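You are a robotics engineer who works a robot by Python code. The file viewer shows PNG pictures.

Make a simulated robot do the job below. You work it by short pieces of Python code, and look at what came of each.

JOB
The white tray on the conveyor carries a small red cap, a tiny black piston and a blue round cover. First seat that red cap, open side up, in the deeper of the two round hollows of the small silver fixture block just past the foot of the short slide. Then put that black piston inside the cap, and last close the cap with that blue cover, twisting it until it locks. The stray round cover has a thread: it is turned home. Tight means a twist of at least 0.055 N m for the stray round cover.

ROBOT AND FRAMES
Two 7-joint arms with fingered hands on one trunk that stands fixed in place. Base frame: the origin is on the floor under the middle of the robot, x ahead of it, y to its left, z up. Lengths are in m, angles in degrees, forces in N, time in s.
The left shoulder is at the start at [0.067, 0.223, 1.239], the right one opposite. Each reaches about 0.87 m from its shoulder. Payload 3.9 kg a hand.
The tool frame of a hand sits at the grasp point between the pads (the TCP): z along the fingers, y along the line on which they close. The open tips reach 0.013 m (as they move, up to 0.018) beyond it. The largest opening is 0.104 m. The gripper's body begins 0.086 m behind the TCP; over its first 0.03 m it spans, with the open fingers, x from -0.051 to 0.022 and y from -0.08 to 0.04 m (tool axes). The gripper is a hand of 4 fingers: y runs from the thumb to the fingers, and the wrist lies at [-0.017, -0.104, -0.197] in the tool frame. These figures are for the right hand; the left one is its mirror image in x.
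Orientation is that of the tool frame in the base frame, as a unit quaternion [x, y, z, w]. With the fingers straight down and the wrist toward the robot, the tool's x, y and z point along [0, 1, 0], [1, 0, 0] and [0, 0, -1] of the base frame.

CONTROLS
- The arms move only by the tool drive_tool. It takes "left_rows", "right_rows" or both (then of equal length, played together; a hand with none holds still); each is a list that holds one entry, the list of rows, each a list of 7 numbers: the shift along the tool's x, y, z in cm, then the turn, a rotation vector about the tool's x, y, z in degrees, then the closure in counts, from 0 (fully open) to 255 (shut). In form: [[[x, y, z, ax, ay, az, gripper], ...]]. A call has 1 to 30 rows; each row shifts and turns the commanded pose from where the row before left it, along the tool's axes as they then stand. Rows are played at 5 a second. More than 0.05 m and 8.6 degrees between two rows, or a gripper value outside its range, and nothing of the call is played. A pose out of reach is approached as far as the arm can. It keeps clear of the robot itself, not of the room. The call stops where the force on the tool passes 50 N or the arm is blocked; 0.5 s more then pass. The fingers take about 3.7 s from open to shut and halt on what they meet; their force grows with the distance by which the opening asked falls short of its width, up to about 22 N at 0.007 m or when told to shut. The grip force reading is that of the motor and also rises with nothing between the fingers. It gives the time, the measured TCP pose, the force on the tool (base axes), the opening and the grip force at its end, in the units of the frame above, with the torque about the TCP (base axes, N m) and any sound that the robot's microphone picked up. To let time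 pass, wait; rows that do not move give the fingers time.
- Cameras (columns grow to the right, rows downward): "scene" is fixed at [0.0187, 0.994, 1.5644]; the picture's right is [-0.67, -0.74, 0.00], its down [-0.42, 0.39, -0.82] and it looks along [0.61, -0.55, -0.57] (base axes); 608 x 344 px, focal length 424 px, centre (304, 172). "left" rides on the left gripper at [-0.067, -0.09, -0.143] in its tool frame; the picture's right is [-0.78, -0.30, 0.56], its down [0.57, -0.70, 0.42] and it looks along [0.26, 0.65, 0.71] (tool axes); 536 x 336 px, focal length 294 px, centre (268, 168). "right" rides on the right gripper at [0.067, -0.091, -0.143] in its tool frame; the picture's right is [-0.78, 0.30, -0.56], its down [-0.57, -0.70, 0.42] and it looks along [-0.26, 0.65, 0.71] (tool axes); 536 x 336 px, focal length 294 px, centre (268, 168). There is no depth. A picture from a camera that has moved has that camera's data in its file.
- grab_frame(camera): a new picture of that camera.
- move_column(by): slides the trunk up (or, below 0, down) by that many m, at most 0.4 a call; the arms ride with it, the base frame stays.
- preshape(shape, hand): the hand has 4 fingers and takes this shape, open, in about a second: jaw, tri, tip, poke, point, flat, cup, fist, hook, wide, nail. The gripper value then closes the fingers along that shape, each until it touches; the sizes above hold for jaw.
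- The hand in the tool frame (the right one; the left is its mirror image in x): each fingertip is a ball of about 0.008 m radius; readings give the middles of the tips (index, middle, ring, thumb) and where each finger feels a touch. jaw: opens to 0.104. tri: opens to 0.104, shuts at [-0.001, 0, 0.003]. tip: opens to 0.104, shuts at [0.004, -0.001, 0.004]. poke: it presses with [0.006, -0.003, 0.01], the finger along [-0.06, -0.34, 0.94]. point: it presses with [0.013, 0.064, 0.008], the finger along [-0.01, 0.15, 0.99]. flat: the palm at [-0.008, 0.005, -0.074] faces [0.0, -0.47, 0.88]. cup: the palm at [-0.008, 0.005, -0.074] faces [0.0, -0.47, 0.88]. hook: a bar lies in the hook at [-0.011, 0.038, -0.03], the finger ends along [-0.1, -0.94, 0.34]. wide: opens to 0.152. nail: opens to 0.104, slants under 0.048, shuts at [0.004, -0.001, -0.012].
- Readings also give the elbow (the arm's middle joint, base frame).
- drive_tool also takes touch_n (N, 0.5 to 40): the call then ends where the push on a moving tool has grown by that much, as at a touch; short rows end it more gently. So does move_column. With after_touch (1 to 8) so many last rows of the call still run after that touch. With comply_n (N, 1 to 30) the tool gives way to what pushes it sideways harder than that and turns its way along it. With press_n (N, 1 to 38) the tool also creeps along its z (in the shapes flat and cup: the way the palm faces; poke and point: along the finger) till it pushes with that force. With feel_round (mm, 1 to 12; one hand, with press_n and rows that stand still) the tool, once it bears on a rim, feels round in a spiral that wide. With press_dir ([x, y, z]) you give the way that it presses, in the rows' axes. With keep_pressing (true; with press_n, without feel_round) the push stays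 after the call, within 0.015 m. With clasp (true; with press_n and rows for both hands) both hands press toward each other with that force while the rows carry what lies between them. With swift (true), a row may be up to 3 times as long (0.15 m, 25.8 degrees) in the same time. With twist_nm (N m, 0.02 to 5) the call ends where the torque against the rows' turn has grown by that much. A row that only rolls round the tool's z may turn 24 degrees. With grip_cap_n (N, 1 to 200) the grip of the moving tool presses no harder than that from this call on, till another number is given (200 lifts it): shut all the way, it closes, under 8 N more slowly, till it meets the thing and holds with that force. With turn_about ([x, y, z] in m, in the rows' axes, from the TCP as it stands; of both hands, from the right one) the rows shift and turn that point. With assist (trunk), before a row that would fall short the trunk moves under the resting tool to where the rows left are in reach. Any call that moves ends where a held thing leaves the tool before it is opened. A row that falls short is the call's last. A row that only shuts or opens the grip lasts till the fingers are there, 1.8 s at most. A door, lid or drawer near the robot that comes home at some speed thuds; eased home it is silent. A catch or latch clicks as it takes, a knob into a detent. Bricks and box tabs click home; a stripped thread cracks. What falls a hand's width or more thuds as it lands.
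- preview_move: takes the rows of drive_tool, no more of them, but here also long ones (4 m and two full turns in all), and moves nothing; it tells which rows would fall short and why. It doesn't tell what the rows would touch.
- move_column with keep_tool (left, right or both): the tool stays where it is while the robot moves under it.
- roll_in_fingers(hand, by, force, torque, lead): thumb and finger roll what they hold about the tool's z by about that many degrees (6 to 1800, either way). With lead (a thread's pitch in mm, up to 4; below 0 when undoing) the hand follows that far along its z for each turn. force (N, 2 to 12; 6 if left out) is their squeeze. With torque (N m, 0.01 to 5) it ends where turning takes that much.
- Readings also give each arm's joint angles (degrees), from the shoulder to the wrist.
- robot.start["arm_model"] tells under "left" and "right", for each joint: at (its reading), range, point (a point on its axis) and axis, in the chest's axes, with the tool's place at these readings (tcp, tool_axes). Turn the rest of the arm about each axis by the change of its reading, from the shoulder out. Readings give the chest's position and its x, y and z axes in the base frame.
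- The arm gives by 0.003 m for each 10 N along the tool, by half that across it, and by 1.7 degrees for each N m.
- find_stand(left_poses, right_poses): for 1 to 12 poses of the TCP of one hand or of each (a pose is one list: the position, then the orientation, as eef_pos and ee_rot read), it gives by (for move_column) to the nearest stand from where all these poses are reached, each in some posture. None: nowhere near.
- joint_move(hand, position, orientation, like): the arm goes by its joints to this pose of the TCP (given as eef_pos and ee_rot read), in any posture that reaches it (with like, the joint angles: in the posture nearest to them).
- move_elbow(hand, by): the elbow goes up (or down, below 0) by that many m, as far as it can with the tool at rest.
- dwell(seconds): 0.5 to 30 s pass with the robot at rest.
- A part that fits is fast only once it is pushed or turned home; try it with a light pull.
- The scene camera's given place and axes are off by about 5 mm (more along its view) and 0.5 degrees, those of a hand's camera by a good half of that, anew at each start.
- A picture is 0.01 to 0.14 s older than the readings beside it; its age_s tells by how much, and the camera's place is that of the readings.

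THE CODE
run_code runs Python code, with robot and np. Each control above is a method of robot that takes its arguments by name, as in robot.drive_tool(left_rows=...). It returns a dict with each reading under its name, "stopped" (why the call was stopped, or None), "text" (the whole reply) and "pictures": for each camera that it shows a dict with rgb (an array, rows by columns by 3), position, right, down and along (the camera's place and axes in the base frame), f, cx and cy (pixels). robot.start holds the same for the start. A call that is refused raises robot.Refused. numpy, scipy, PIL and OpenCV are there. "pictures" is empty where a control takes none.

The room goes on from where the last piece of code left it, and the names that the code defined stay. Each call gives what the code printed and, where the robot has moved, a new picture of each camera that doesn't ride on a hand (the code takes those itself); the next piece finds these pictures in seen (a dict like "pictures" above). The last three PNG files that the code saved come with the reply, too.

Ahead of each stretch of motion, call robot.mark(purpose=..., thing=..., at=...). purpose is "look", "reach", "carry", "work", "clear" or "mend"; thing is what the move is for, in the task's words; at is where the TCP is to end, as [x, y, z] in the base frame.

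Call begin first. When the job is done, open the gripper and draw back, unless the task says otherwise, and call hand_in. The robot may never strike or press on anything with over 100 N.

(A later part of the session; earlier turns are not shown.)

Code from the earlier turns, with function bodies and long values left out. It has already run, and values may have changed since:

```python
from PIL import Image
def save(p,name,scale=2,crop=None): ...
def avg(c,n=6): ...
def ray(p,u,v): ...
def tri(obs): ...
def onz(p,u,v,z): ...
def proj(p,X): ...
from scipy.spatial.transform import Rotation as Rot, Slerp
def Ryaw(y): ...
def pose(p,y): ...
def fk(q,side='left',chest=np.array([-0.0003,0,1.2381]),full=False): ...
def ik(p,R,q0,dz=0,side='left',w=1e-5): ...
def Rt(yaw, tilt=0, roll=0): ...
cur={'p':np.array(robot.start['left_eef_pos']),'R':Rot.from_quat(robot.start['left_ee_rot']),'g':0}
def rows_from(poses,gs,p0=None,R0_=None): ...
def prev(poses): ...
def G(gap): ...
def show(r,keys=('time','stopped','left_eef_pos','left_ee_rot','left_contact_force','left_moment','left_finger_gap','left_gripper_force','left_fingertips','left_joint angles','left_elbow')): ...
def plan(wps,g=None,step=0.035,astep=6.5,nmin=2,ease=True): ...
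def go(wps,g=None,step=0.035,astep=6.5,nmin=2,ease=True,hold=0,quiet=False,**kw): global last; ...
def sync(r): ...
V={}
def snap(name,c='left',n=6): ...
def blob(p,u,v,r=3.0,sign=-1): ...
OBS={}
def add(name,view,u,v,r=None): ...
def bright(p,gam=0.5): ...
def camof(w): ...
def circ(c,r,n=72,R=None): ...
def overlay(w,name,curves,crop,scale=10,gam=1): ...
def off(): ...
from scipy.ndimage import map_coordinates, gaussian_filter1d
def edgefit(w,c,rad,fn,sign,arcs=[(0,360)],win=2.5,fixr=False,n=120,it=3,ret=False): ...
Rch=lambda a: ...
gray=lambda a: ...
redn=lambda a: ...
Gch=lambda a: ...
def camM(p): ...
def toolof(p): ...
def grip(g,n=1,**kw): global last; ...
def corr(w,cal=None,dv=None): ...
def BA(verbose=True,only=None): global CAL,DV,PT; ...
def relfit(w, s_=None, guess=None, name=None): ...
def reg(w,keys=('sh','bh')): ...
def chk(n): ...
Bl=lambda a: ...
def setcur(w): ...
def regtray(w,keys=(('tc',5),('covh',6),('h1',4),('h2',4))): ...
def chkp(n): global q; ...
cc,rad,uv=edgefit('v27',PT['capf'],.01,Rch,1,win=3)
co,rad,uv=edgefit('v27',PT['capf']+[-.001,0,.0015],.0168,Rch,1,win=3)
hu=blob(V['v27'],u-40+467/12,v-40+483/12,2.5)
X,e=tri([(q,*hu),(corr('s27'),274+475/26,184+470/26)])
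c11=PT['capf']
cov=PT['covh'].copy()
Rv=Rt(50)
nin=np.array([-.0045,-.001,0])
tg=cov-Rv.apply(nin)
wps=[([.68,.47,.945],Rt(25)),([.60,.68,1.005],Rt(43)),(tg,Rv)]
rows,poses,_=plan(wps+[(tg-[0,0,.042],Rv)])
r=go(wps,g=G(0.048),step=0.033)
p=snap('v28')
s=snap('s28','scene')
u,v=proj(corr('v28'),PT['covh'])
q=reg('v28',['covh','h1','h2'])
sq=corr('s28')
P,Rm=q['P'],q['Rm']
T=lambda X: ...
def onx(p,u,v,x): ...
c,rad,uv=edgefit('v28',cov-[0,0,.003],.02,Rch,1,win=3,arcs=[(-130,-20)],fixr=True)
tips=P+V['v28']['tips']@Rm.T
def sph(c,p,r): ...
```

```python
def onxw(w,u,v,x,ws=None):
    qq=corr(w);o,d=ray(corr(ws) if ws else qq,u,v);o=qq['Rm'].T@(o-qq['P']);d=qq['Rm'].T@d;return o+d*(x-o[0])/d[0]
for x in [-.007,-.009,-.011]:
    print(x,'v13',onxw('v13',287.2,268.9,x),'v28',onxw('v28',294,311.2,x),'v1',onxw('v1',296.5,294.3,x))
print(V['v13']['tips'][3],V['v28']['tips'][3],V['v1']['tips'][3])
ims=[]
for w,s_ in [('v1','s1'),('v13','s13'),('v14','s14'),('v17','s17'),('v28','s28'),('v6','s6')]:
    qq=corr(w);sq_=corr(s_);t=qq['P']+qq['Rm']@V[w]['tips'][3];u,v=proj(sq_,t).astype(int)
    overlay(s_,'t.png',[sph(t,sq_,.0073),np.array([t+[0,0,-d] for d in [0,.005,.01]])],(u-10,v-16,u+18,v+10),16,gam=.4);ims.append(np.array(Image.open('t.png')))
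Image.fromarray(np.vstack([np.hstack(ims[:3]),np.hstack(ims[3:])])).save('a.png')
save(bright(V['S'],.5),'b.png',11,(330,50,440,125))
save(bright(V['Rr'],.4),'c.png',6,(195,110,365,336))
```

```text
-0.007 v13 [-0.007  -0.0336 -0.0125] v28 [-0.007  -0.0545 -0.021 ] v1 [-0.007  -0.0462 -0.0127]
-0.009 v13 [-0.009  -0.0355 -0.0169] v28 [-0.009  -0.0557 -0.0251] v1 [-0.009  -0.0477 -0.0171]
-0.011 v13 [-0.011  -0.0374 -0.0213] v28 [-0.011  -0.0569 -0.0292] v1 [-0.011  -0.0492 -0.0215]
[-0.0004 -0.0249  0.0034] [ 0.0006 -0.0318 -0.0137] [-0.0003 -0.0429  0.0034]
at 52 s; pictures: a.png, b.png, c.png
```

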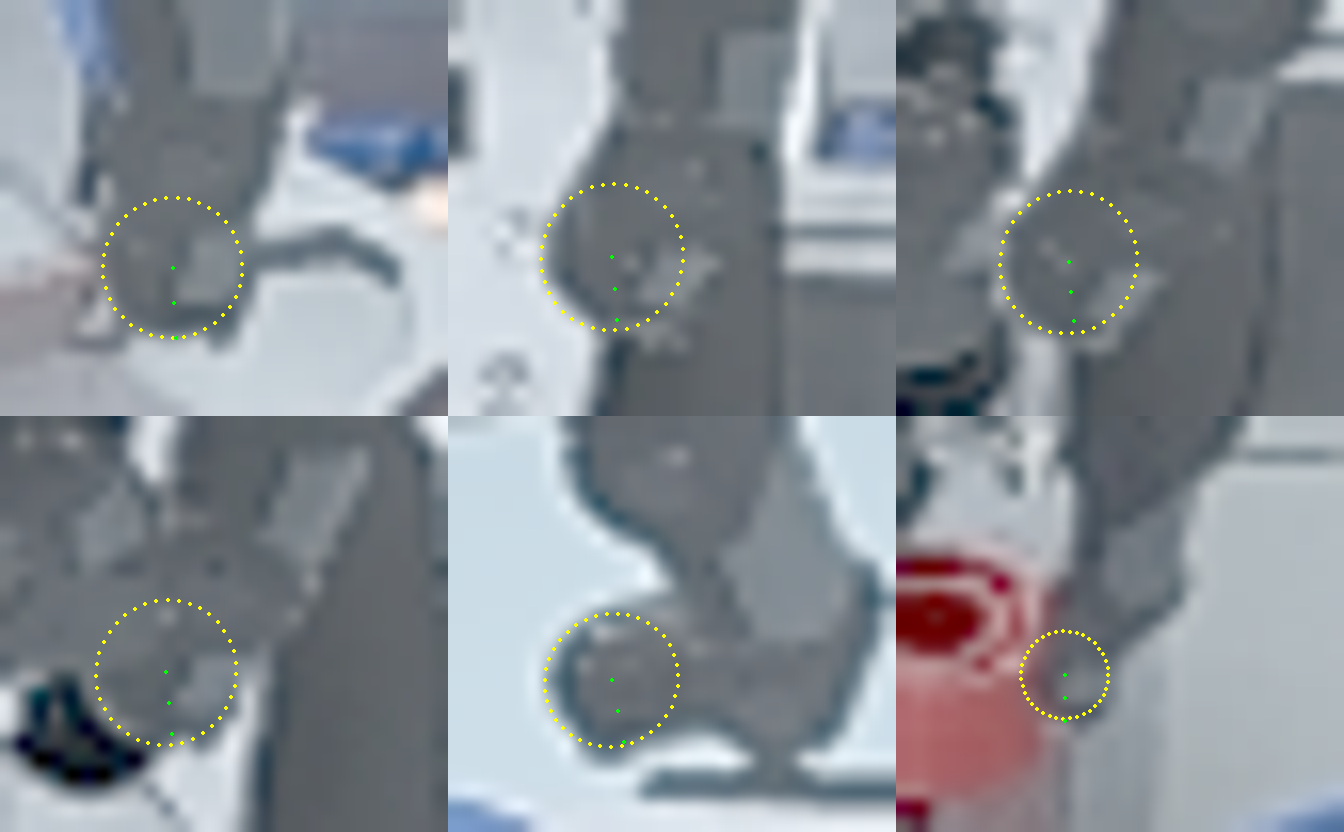

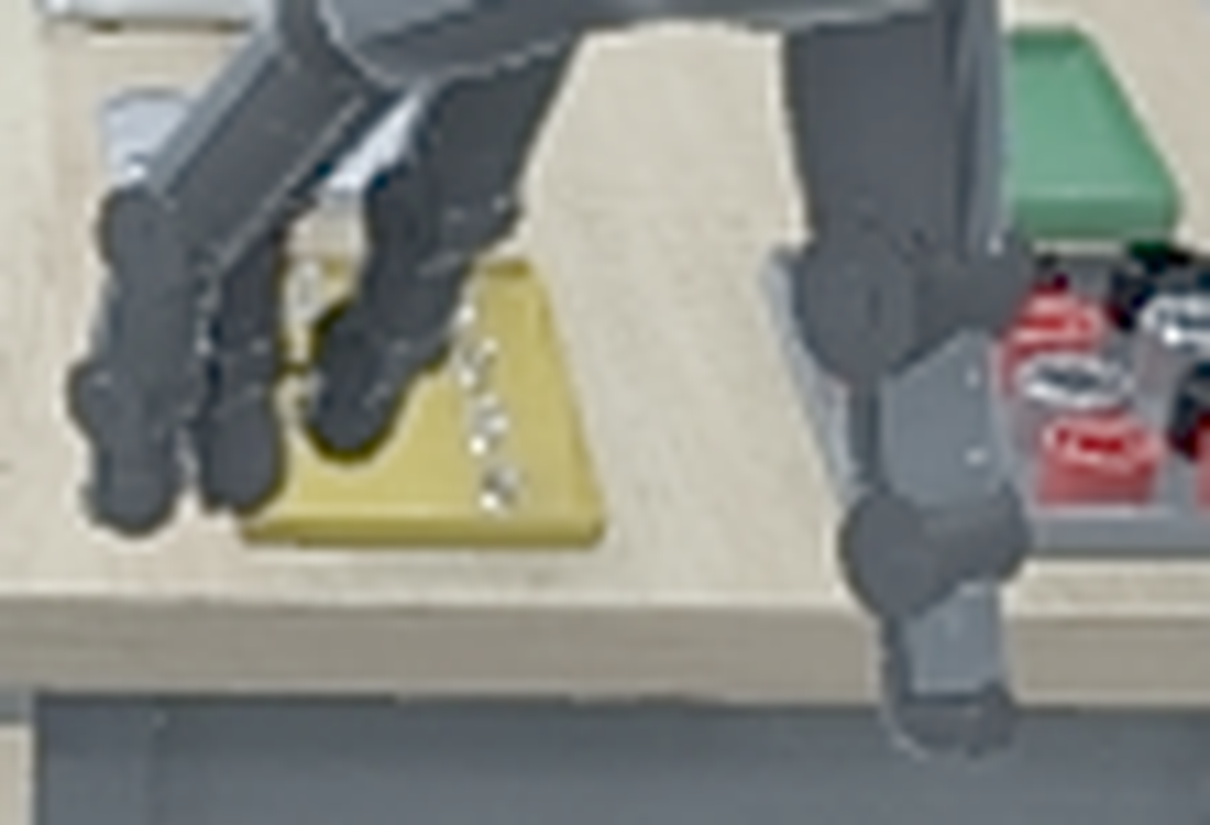

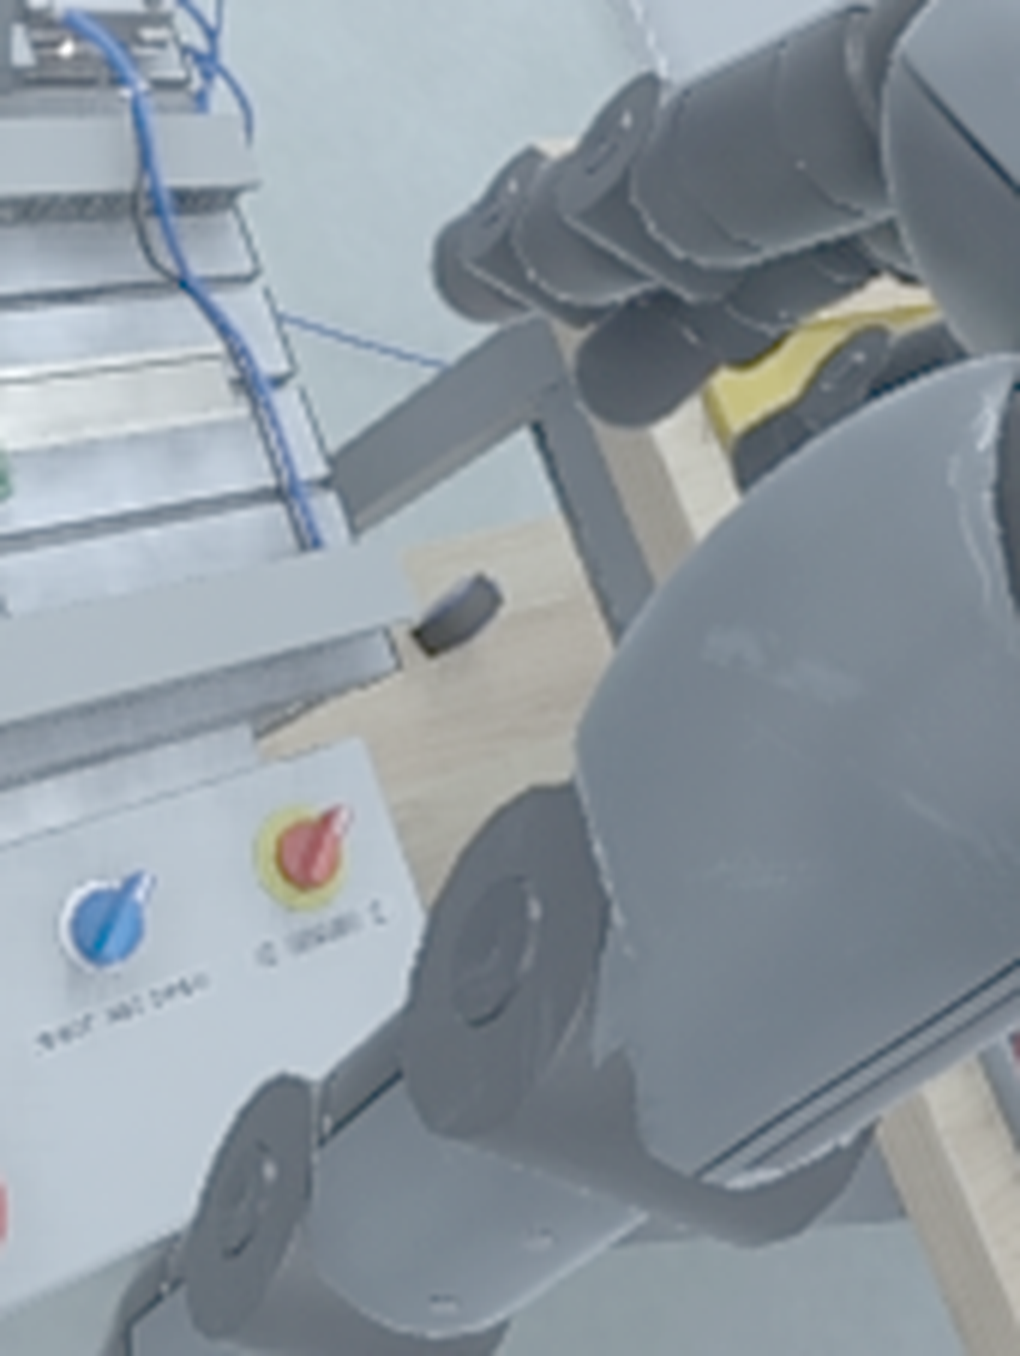

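```python
robot.mark(purpose='reach',thing='blue round cover',at=[0.5525,0.795,0.961])
cur['p']=q['P'].copy();cur['R']=Rot.from_matrix(q['Rm'])
cov=np.array([.5554,.7912,.9547]);vin=np.array([-.0046,-.0009,0])
r=robot.preshape(shape='tip',hand='left');last=r;cur['g']=0
tg=cov-Rv.apply(vin);tg[2]=0.9675
r=go([(tg,Rv)],g=G(0.045),step=0.0022)
def chkc(n):
    global q
    w,s_='v%d'%n,'s%d'%n
    p=snap(w);s=snap(s_,'scene')
    c,rad,uv=edgefit(w,PT['covh'],.004,lambda a:a[...,2],1,win=3);add('covh',w,*uv)
    for k in ['h1','h2']: add(k,w,*proj(corr(w),PT[k]),5)
    q=reg(w,['covh','h1','h2']);P,Rm=q['P'],q['Rm'];print(P,cur['p'],(Rv.inv()*Rot.from_matrix(Rm)).as_rotvec(degrees=True),'cover in tool',Rm.T@(cov-P))
    tips=P+p['tips']@Rm.T;sq=corr(s_)
    overlay(w,'a.png',[sph(tips[0],q,.007),sph(tips[3],q,.0073),circ(cov,.0197),circ(cov-[0,0,.004],.0197)],(220,155,340,300),7,gam=.5)
    overlay(s_,'b.png',[sph(tips[0],sq,.007),sph(tips[3],sq,.0073),circ(cov,.0197)],(160,245,230,300),16,gam=.5)
chkc(29)
```

```text
11 rows
time: 57.3
left_eef_pos: [0.5545, 0.7959, 0.9658]
left_ee_rot: [0.341, 0.94, 0.0, -0.002]
left_contact_force: [-0.5, -0.8, 0.8]
left_moment: [0.01, 0.0, 0.0]
left_finger_gap: 0.0449
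left_gripper_force: 0.0
left_shape: tip
left_fingertips: [[-0.0088, 0.0291, 0.0035], [0.0106, -0.0036, -0.0459], [0.03, -0.0065, -0.0543], [-0.0002, -0.0309, 0.0028]]
left_joint angles: [48.5, 67.4, -19.9, 28.6, 51.2, -57.6, 17.3]
left_elbow: [0.2491, 0.459, 1.1459]
left joints allow a turn about the tool's z of: [0.0, -20.0]
chest position: [0.0005, 0.0006, 1.1793]
v29 c [0.556  0.7907 0.9547] r 0.0043 med res mm 0.06 px [287.2732 231.2548]
h1 v29 0.56 -0.95
h2 v29 0.93 -1.01
reg [-0.0006  0.0007  0.     -0.0002  0.0018 -0.001 ] [-0.0647 -0.0411  0.0947  0.0607 -0.0493  0.049 ]
[0.5533 0.7965 0.9666] [0.5525 0.7948 0.9675] [ 0.0853  0.1918 -0.0038] cover in tool [-0.005  -0.0027  0.0118]
at 57 s; pictures: scene, a.png, b.png
```

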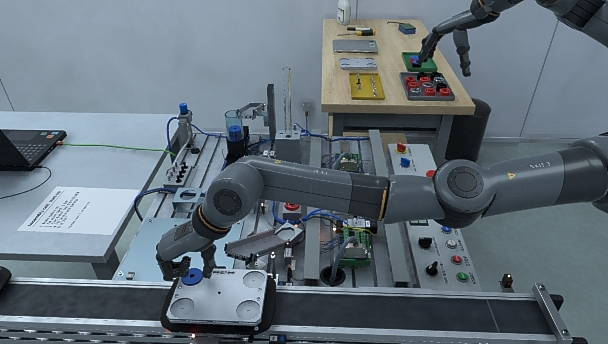

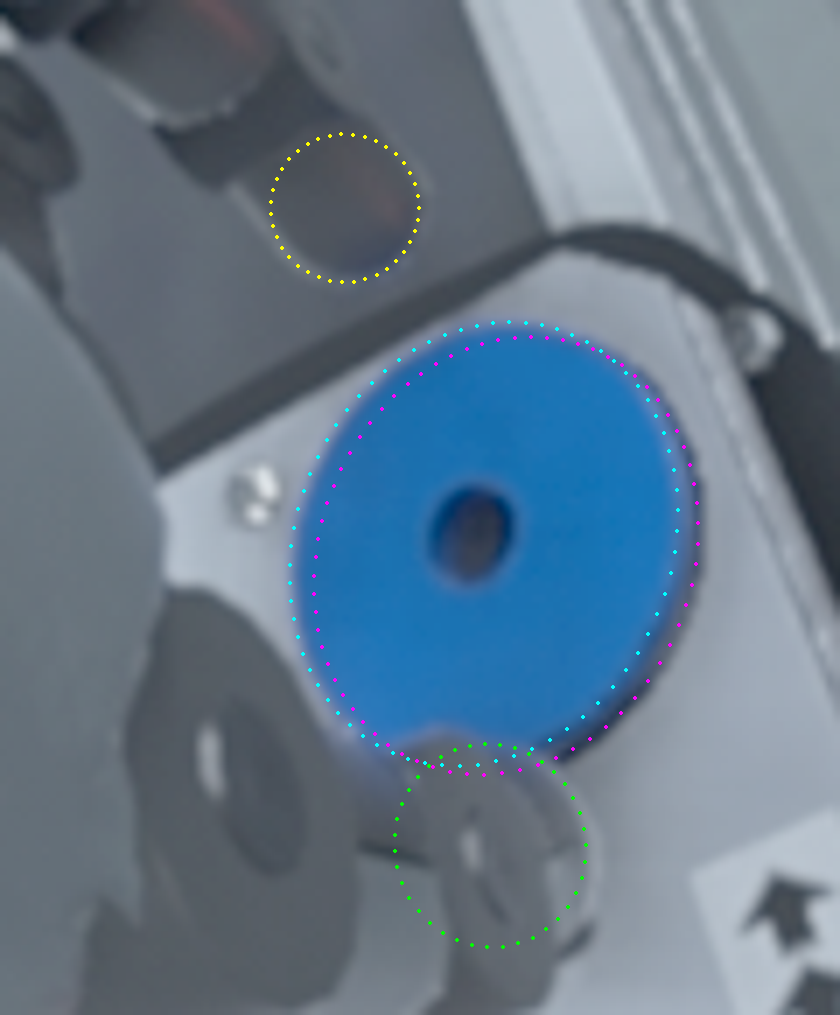

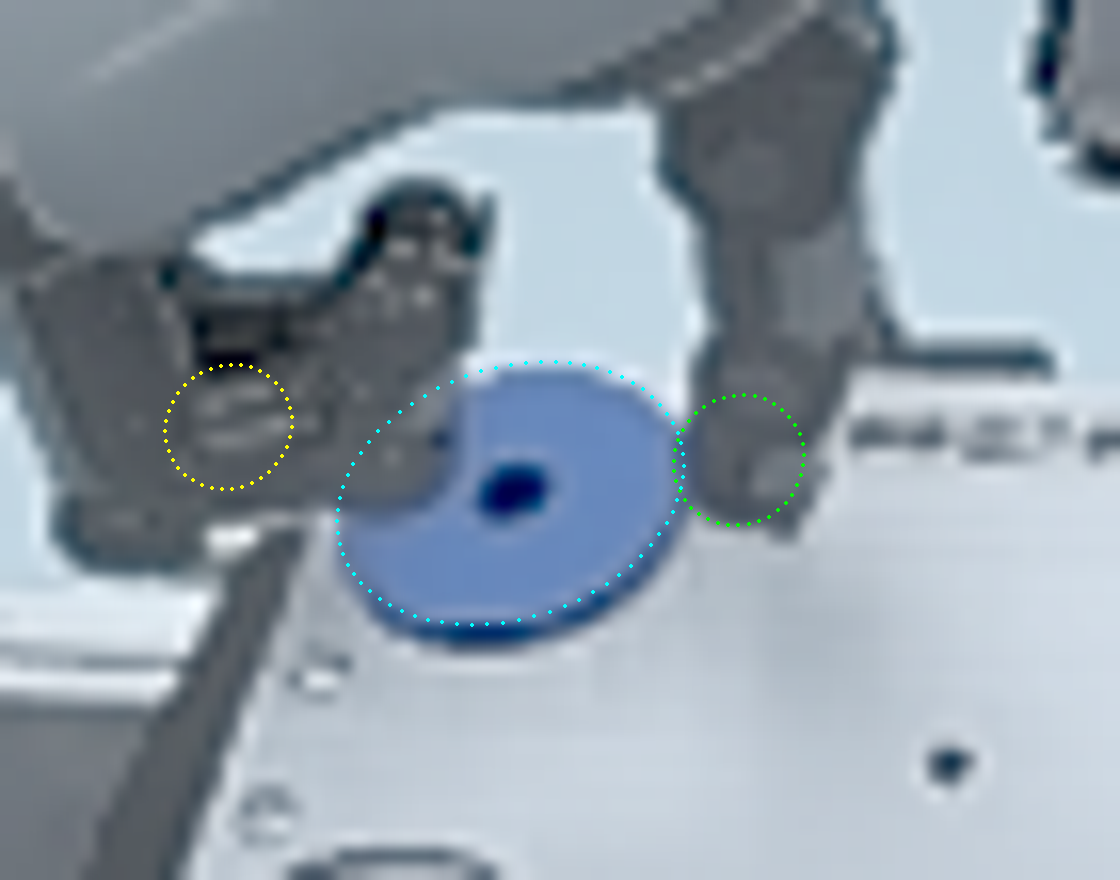

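```python
p0=cur['p']+Rv.apply([-.0007,-.0009,0])
r=go([(p0-[0,0,.002],Rv),(p0-[0,0,.008],Rv)],step=0.0012,ease=False,touch_n=2)
chkc(30)
```

```text
7 rows
time: 59.1
left_eef_pos: [0.5525, 0.7958, 0.9605]
left_ee_rot: [0.341, 0.94, -0.001, -0.002]
left_contact_force: [-0.7, 0.2, 0.4]
left_moment: [0.0, 0.02, -0.02]
left_finger_gap: 0.0456
left_gripper_force: 0.1
left_shape: tip
left_fingertips: [[-0.0088, 0.0291, 0.0035], [0.0106, -0.0036, -0.0459], [0.03, -0.0065, -0.0543], [-0.0002, -0.0309, 0.0028]]
left_touch: [-, -, -, [-0.0035, -0.0344, 0.0131]]
left_joint angles: [46.5, 67.6, -18.9, 30.5, 51.0, -57.7, 18.2]
left_elbow: [0.243, 0.4603, 1.1428]
left joints allow a turn about the tool's z of: [10.0, -20.0]
chest position: [0.0007, 0.0002, 1.1793]
stopped in row 7 (left hand): the force on the tool changed by as much as was asked; the commanded pose now lies on the row's line, as far along as the tool got
v30 c [0.5556 0.7908 0.9547] r 0.0044 med res mm 0.06 px [282.4356 226.9299]
h1 v30 0.63 -0.52
h2 v30 0.91 -0.65
reg [-0.0002  0.0007 -0.0001  0.0003  0.0014 -0.0005] [-0.0252 -0.0534  0.0301 -0.0228 -0.0323  0.1127]
[0.5522 0.7949 0.9623] [0.5525 0.7958 0.9605] [ 0.1854  0.2439 -0.0355] cover in tool [-0.0049 -0.0008  0.0076]
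at 59 s; pictures: scene, a.png, b.png
```

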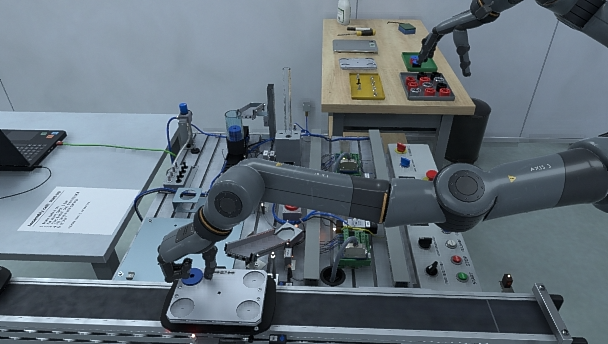

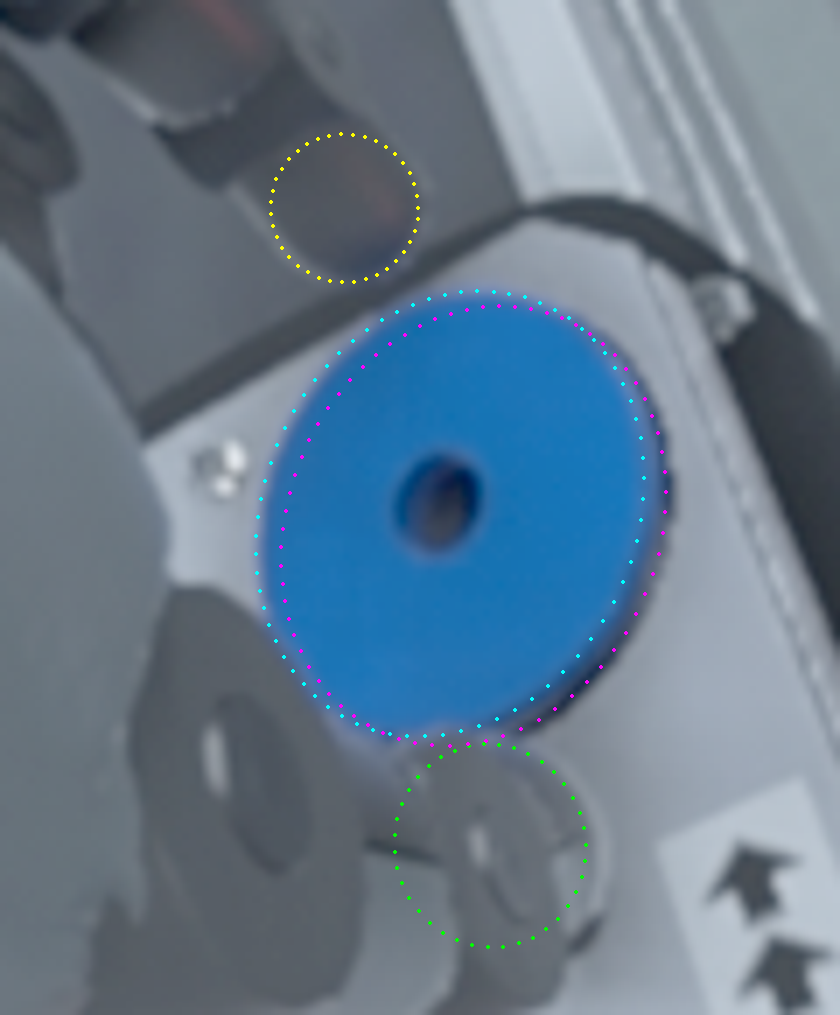

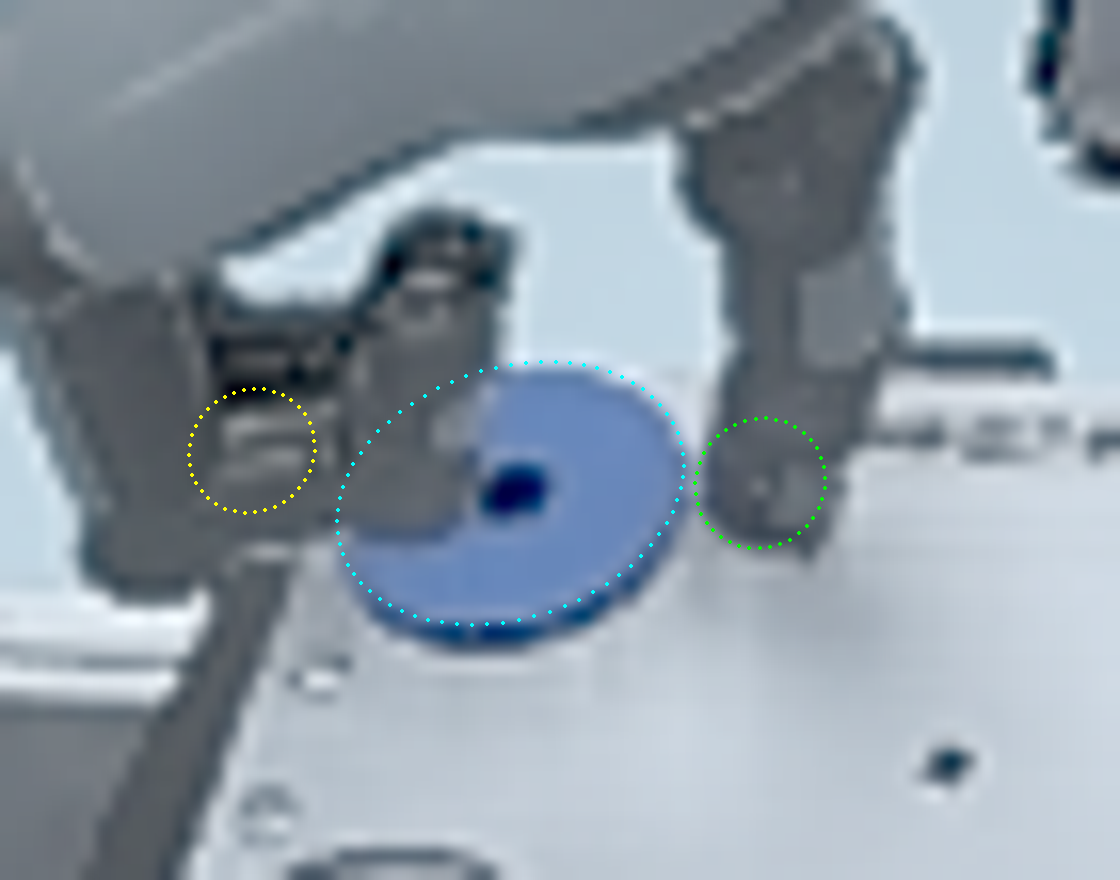

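```python
r=grip(255,3,grip_cap_n=3)
chkc(31)
```

```text
time: 60.6
left_eef_pos: [0.5526, 0.7944, 0.9624]
left_ee_rot: [0.341, 0.94, 0.0, -0.002]
left_contact_force: [-0.1, 0.6, 1.7]
left_mean force: [0.19, 0.14, 1.41]
left_moment: [-0.06, 0.0, -0.02]
left_finger_gap: 0.0324
left_gripper_force: 3.5
left_shape: tip
left_fingertips: [[-0.0093, 0.0201, 0.0039], [0.0101, -0.003, -0.0512], [0.0298, -0.0062, -0.0591], [0.0001, -0.0246, 0.0014]]
left_touch: [[-0.0065, 0.0165, 0.0091], -, -, [-0.0008, -0.0222, 0.0089]]
left_joint angles: [46.5, 67.6, -18.9, 30.5, 51.0, -57.7, 18.2]
left_elbow: [0.243, 0.4603, 1.1428]
left joints allow a turn about the tool's z of: [10.0, -20.0]
chest position: [0.0006, -0.0, 1.1793]
v31 c [0.5548 0.7891 0.9547] r 0.0043 med res mm 0.06 px [283.4714 231.1357]
h1 v31 0.83 -0.99
h2 v31 0.92 -1.14
reg [ 0.0005  0.0017  0.0007 -0.0017  0.0065 -0.0035] [-0.1908 -0.329  -0.114   0.1209  0.2773  0.3318]
[0.5542 0.7963 0.9628] [0.5525 0.7958 0.9605] [0.3394 0.3756 0.1981] cover in tool [-0.0042 -0.0031  0.0081]
at 61 s; pictures: scene, a.png, b.png
```

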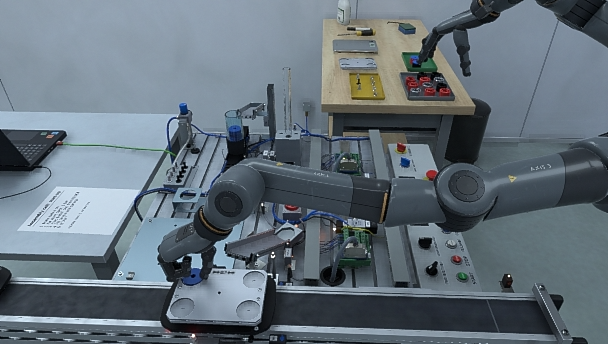

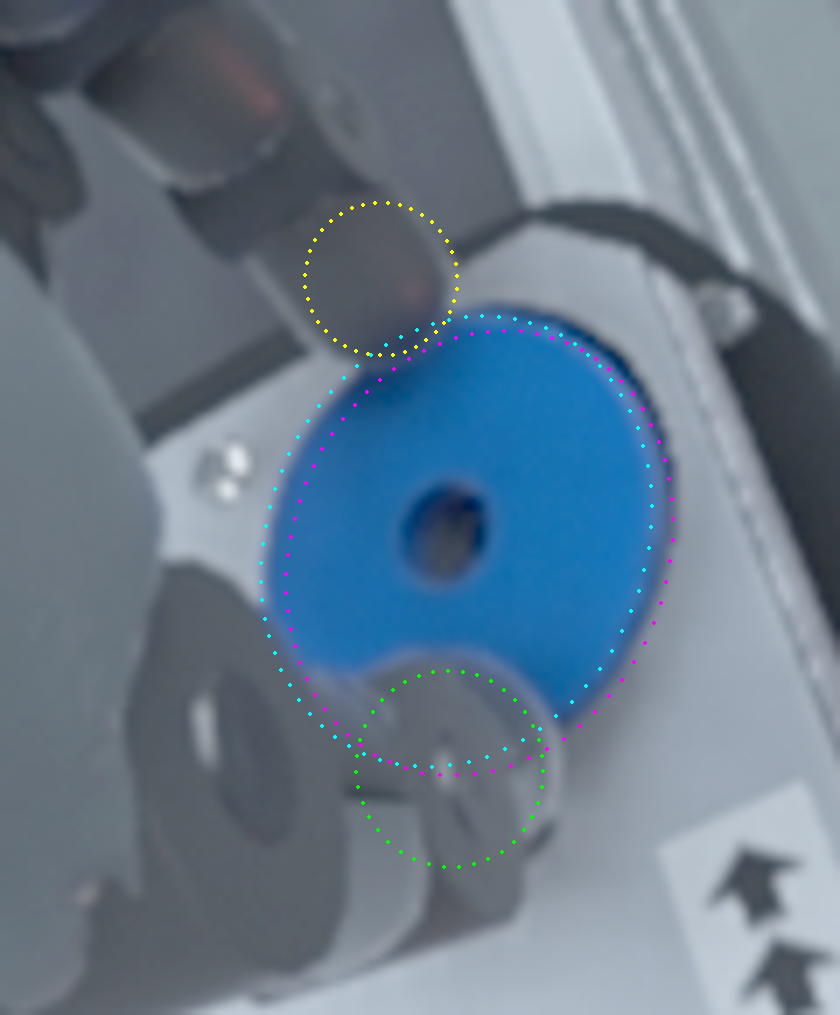

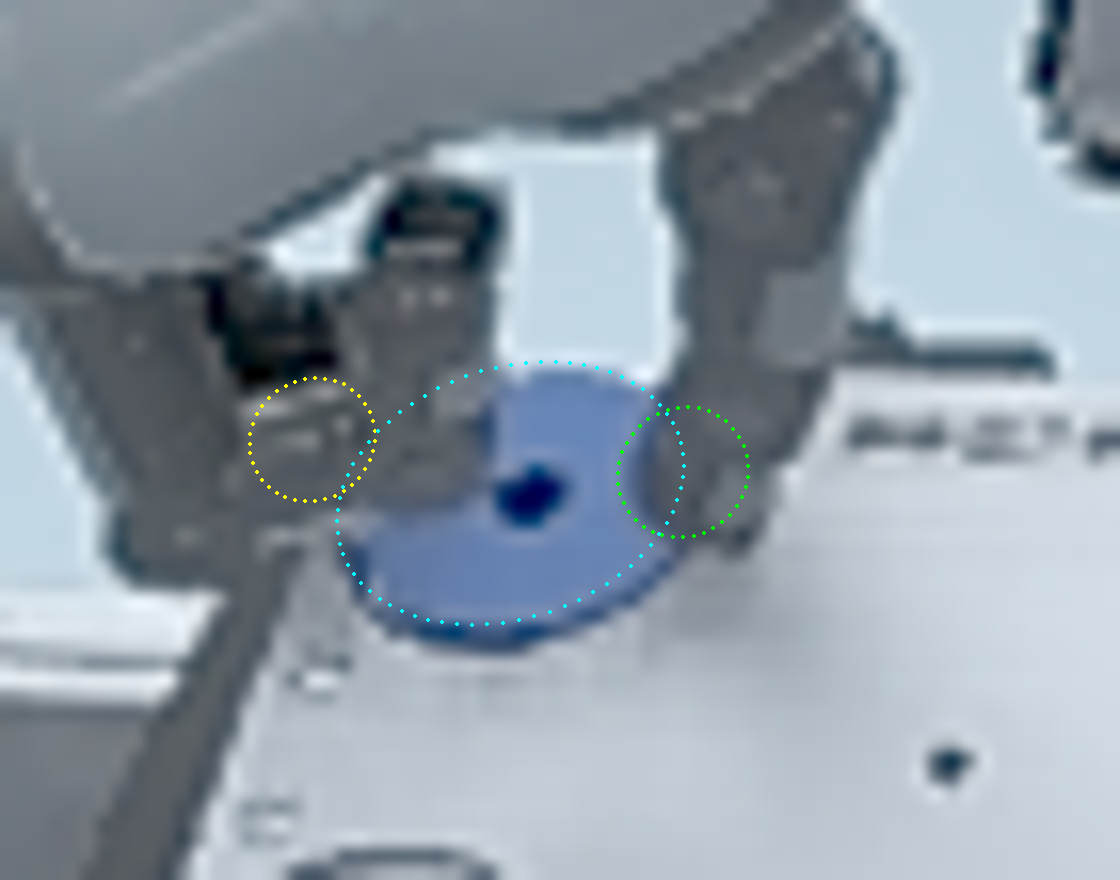

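```python
robot.mark(purpose='mend',thing='blue round cover',at=[0.551,0.793,0.947])
cur['p']=corr('v30')['P'].copy();cur['R']=Rv
r=go([(cur['p']+[0,0,.0005],Rv)],g=G(0.046),nmin=1,hold=1,quiet=True)
r=go([(cur['p']+Rv.apply([0,-.002,-.009]),Rv)],g=G(0.07),step=0.005)
if not r['stopped']:
    r=robot.preshape(shape='nail',hand='left');last=r;cur['g']=0
    r=grip(G(0.039),2,grip_cap_n=10)
p=snap('v32');s=snap('s32','scene')
save(bright(p,.5),'a.png',7,(210,130,350,290))
```

```text
3 rows
time: 62.9
left_eef_pos: [0.5529, 0.796, 0.9714]
left_ee_rot: [0.341, 0.94, 0.0, -0.002]
left_contact_force: [0.3, 0.3, -0.4]
left_moment: [-0.01, -0.01, 0.01]
left_finger_gap: 0.0742
left_gripper_force: 0.0
left_shape: tip
left_fingertips: [[-0.0121, 0.042, 0.0049], [0.0108, -0.0029, -0.0455], [0.0296, -0.0066, -0.0534], [0.0009, -0.0437, 0.0035]]
left_joint angles: [45.7, 68.5, -18.0, 32.8, 50.7, -59.2, 19.0]
left_elbow: [0.237, 0.465, 1.1456]
left joints allow a turn about the tool's z of: [10.0, -30.0]
chest position: [0.0008, 0.0004, 1.1793]
time: 66.2
left_eef_pos: [0.553, 0.7959, 0.971]
left_ee_rot: [0.341, 0.94, 0.0, -0.002]
left_contact_force: [0.1, -0.3, 0.6]
left_mean force: [0.06, 0.04, -0.14]
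left_moment: [0.02, 0.0, -0.01]
left_finger_gap: 0.0398
left_gripper_force: 0.1
left_shape: nail
left_fingertips: [[-0.01, 0.0255, -0.0118], [0.0114, -0.0042, -0.0462], [0.0296, -0.0066, -0.0534], [-0.0005, -0.0274, -0.0127]]
left_joint angles: [45.7, 68.5, -18.0, 32.7, 50.8, -59.1, 19.0]
left_elbow: [0.237, 0.465, 1.1456]
left joints allow a turn about the tool's z of: [10.0, -30.0]
chest position: [0.0008, 0.0004, 1.1793]
at 66 s; pictures: scene, a.png
```

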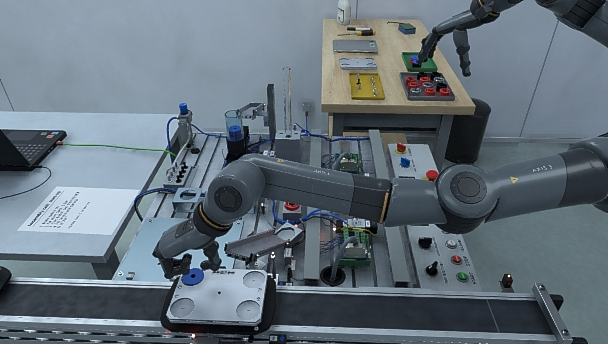

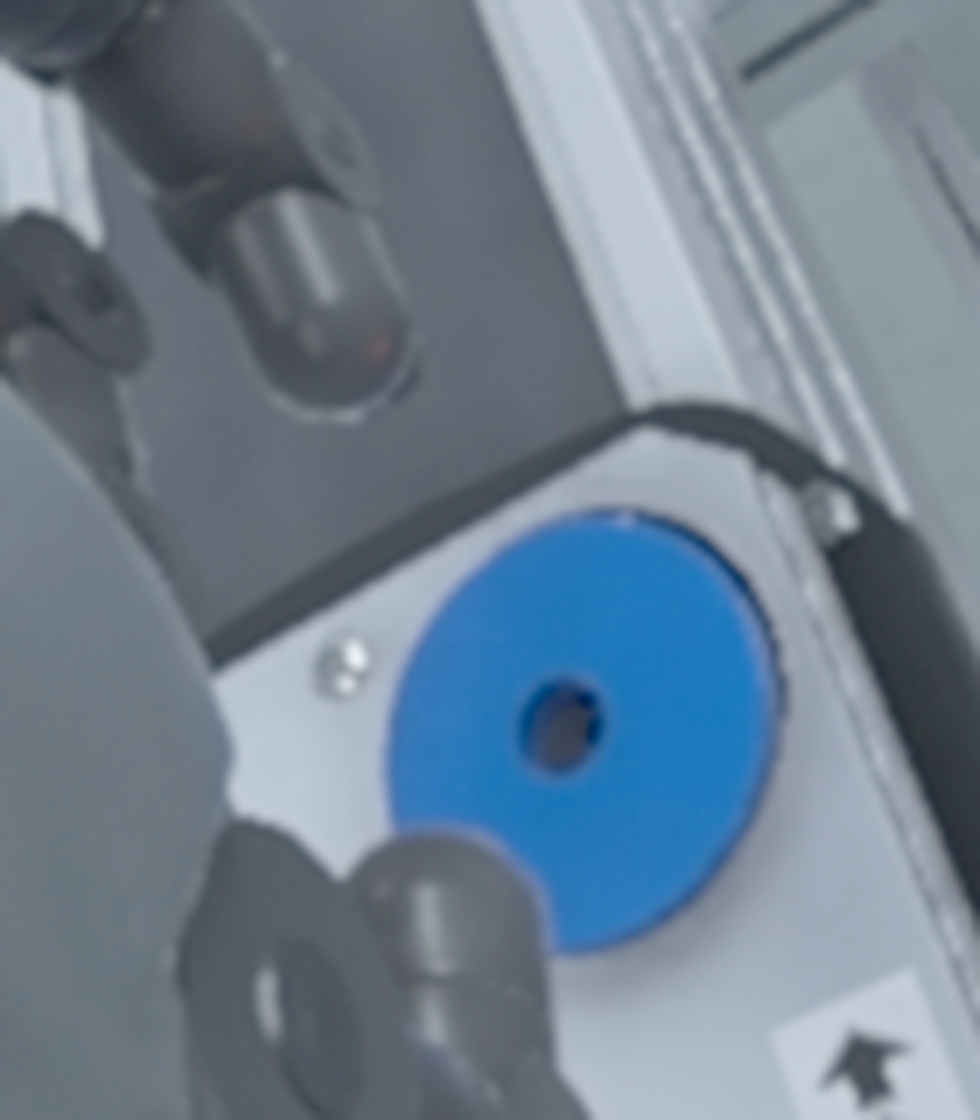

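```python
del OBS['covh']['v31']
def ortho(pp,c,z,half=.04,res=.0002):
    g=np.arange(-half,half,res);A,B=np.meshgrid(g,g)
    X=np.array([c[0],c[1],z])+Rv.apply(np.c_[-A.ravel(),-B.ravel(),0*A.ravel()])
    uv=proj(pp,X)
    return np.stack([map_coordinates(pp['rgb'][...,k].astype(float),[uv[:,1]-.5,uv[:,0]-.5],order=1) for k in range(3)],-1).reshape(len(g),len(g),3),X
# tray edge lines from registered view v30 -> use as references
def lineedge(pp,a,b,n=14,win=3):
    out=[];img=pp['rgb'].astype(float).mean(2);ua,ub=proj(pp,a),proj(pp,b);t=(ub-ua)/np.linalg.norm(ub-ua);nr=np.array([t[1],-t[0]])
    s=np.arange(-win-1,win+1.01,.1)
    for f in np.linspace(0,1,n):
        o=ua+f*(ub-ua);qq=o+s[:,None]*nr;pr=map_coordinates(img,[qq[:,1]-.5,qq[:,0]-.5],order=3,prefilter=False)
        g=np.abs(gaussian_filter1d(pr,4,order=1));g[np.abs(s)>win]=0;out.append(onz(pp,*(o+s[g.argmax()]*nr),a[2]))
    return np.array(out)
W_=lambda x,y:np.array([cov[0],cov[1],.9503])+Rv.apply([x,y,0])
for w in ['v28','v29','v30']:
    pp=corr(w);u,v=proj(pp,W_(.0215,.0175));print(w,Rv.inv().apply(lineedge(pp,W_(.02,.026),W_(.032,.0273)).mean(0)-cov),Rv.inv().apply(lineedge(pp,W_(-.016,.0226),W_(-.012,.023)).mean(0)-cov))
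for k in ['h1','h2']: add(k,'v32',*proj(corr('v32'),PT[k]),5)
q=reg('v32',['h1','h2'])
o1,_=ortho(corr('v29'),cov,.9503);o2,_=ortho(q,cov,.9503)
Image.fromarray(np.hstack([o1,o2]).astype(np.uint8)).resize((1600,800),Image.BICUBIC).save('a.png')
```

```text
v28 [0.026  0.0266 0.0044] [-0.014   0.0228  0.0044]
v29 [0.0259 0.0264 0.0044] [-0.014   0.0227  0.0044]
v30 [0.0259 0.0264 0.0044] [-0.014   0.0227  0.0044]
h1 v32 0.85 -1.01
h2 v32 1.0 -1.03
reg [-0.0007  0.0005 -0.0003  0.0006  0.0011  0.0004] [-0.0367  0.0312 -0.0078  0.0348]
at 66 s; pictures: a.png
```

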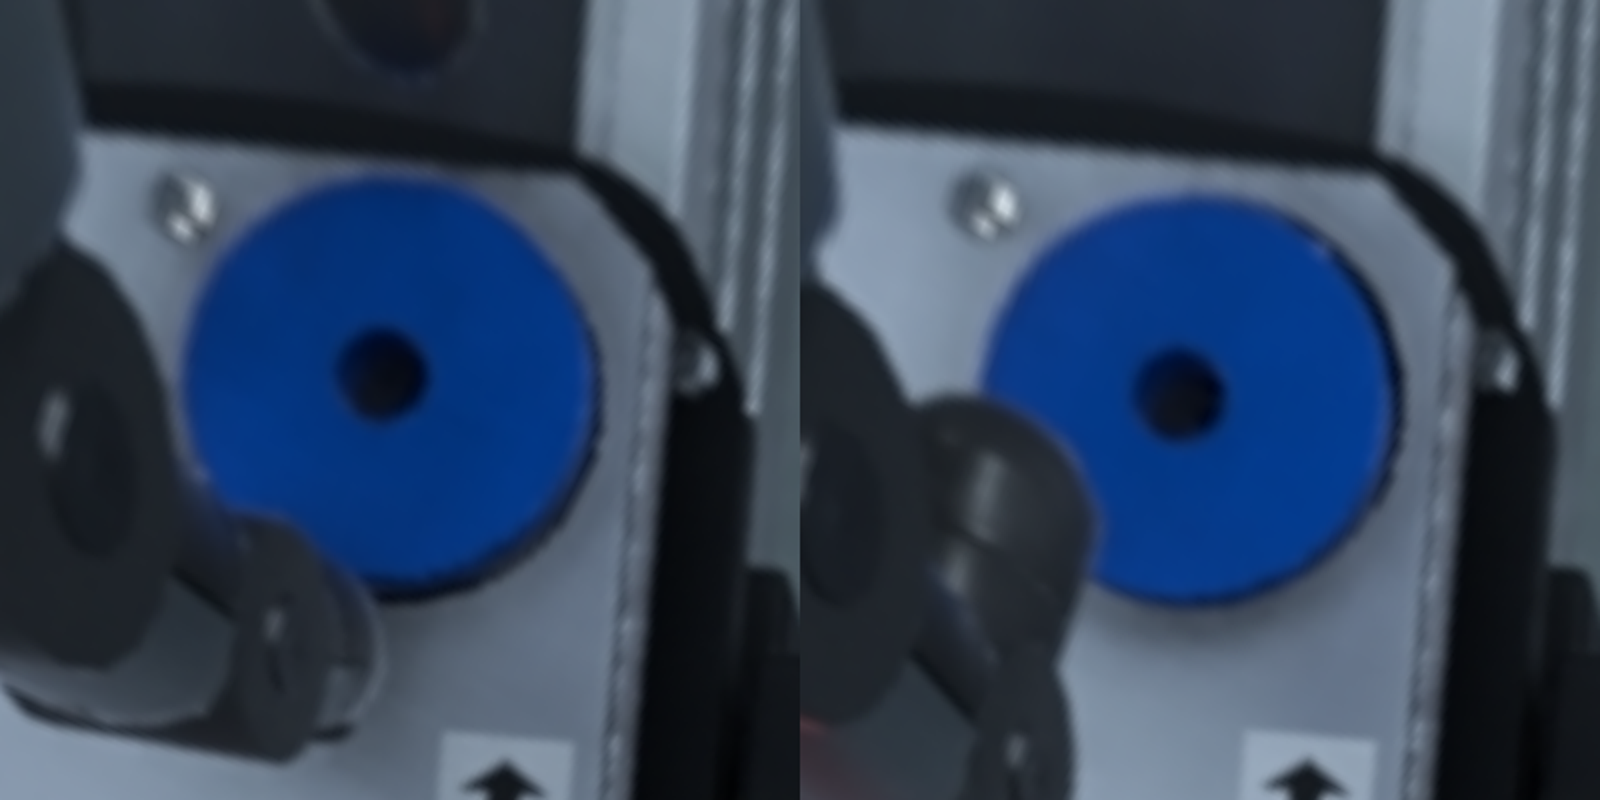

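```python
c,rad,uv=edgefit('v32',PT['covh']+Rv.apply([0,-.002,0]),.0043,lambda a:a[...,2],1,win=3)
covold=cov.copy();PT['covh2']=c.copy();cov=c+[0,-.0002,0]
def chkc(n,usecov=True):
    global q
    w,s_='v%d'%n,'s%d'%n
    p=snap(w);s=snap(s_,'scene');ks=[]
    if usecov:
        c,rad,uv=edgefit(w,PT['covh2'],.004,lambda a:a[...,2],1,win=3);add('covh2',w,*uv);ks=['covh2']
    for k in ['h1','h2']: add(k,w,*proj(corr(w),PT[k]),5)
    q=reg(w,ks+['h1','h2']);P,Rm=q['P'],q['Rm'];print(P,cur['p'],(Rv.inv()*Rot.from_matrix(Rm)).as_rotvec(degrees=True),'cover in tool',Rm.T@(cov-P))
    tips=P+p['tips']@Rm.T;sq=corr(s_)
    overlay(w,'a.png',[sph(tips[0],q,.007),sph(tips[3],q,.0073),circ(cov,.0197)],(205,145,325,290),7,gam=.5)
    overlay(s_,'b.png',[sph(tips[0],sq,.007),sph(tips[3],sq,.0073),circ(cov,.0197)],(160,245,230,300),16,gam=.5)
nin=np.array([-.0052,-.001,0])
cur['p']=q['P'].copy();print(q['P'])
tg=cov-Rv.apply(nin);tg[2]=0.952;print(tg)
r=go([(tg+[0,0,.006],Rv),(tg,Rv)],step=0.005)
chkc(33)
```

```text
v32 c [0.5539 0.7902 0.9547] r 0.0043 med res mm 0.04 px [289.9321 233.7432]
[0.5524 0.7945 0.9713]
[0.5505 0.7941 0.952 ]
6 rows
time: 67.8
left_eef_pos: [0.5511, 0.7937, 0.9513]
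left_ee_rot: [0.342, 0.94, 0.0, -0.002]
left_contact_force: [0.6, 0.1, -0.2]
left_moment: [0.02, 0.02, 0.04]
left_finger_gap: 0.0398
left_gripper_force: 0.1
left_shape: nail
left_fingertips: [[-0.0099, 0.0271, -0.0123], [0.0114, -0.0042, -0.0462], [0.0296, -0.0066, -0.0534], [-0.0005, -0.0274, -0.0127]]
left_joint angles: [43.3, 67.6, -17.3, 33.4, 50.6, -57.5, 19.8]
left_elbow: [0.2386, 0.4616, 1.1363]
left joints allow a turn about the tool's z of: [10.0, -30.0]
chest position: [0.0008, 0.0004, 1.1793]
v33 c [0.5549 0.7898 0.9547] r 0.0044 med res mm 0.06 px [272.8076 222.3654]
h1 v33 0.22 -1.37
h2 v33 0.33 -1.53
reg [-0.0011  0.0003 -0.     -0.0006  0.0019 -0.0011] [-0.0701 -0.0231  0.0256  0.0662  0.0364  0.0591]
[0.551  0.7934 0.952 ] [0.5505 0.7941 0.952 ] [0.1019 0.2542 0.0432] cover in tool [-0.0044 -0.0008 -0.0027]
at 68 s; pictures: scene, a.png, b.png
```

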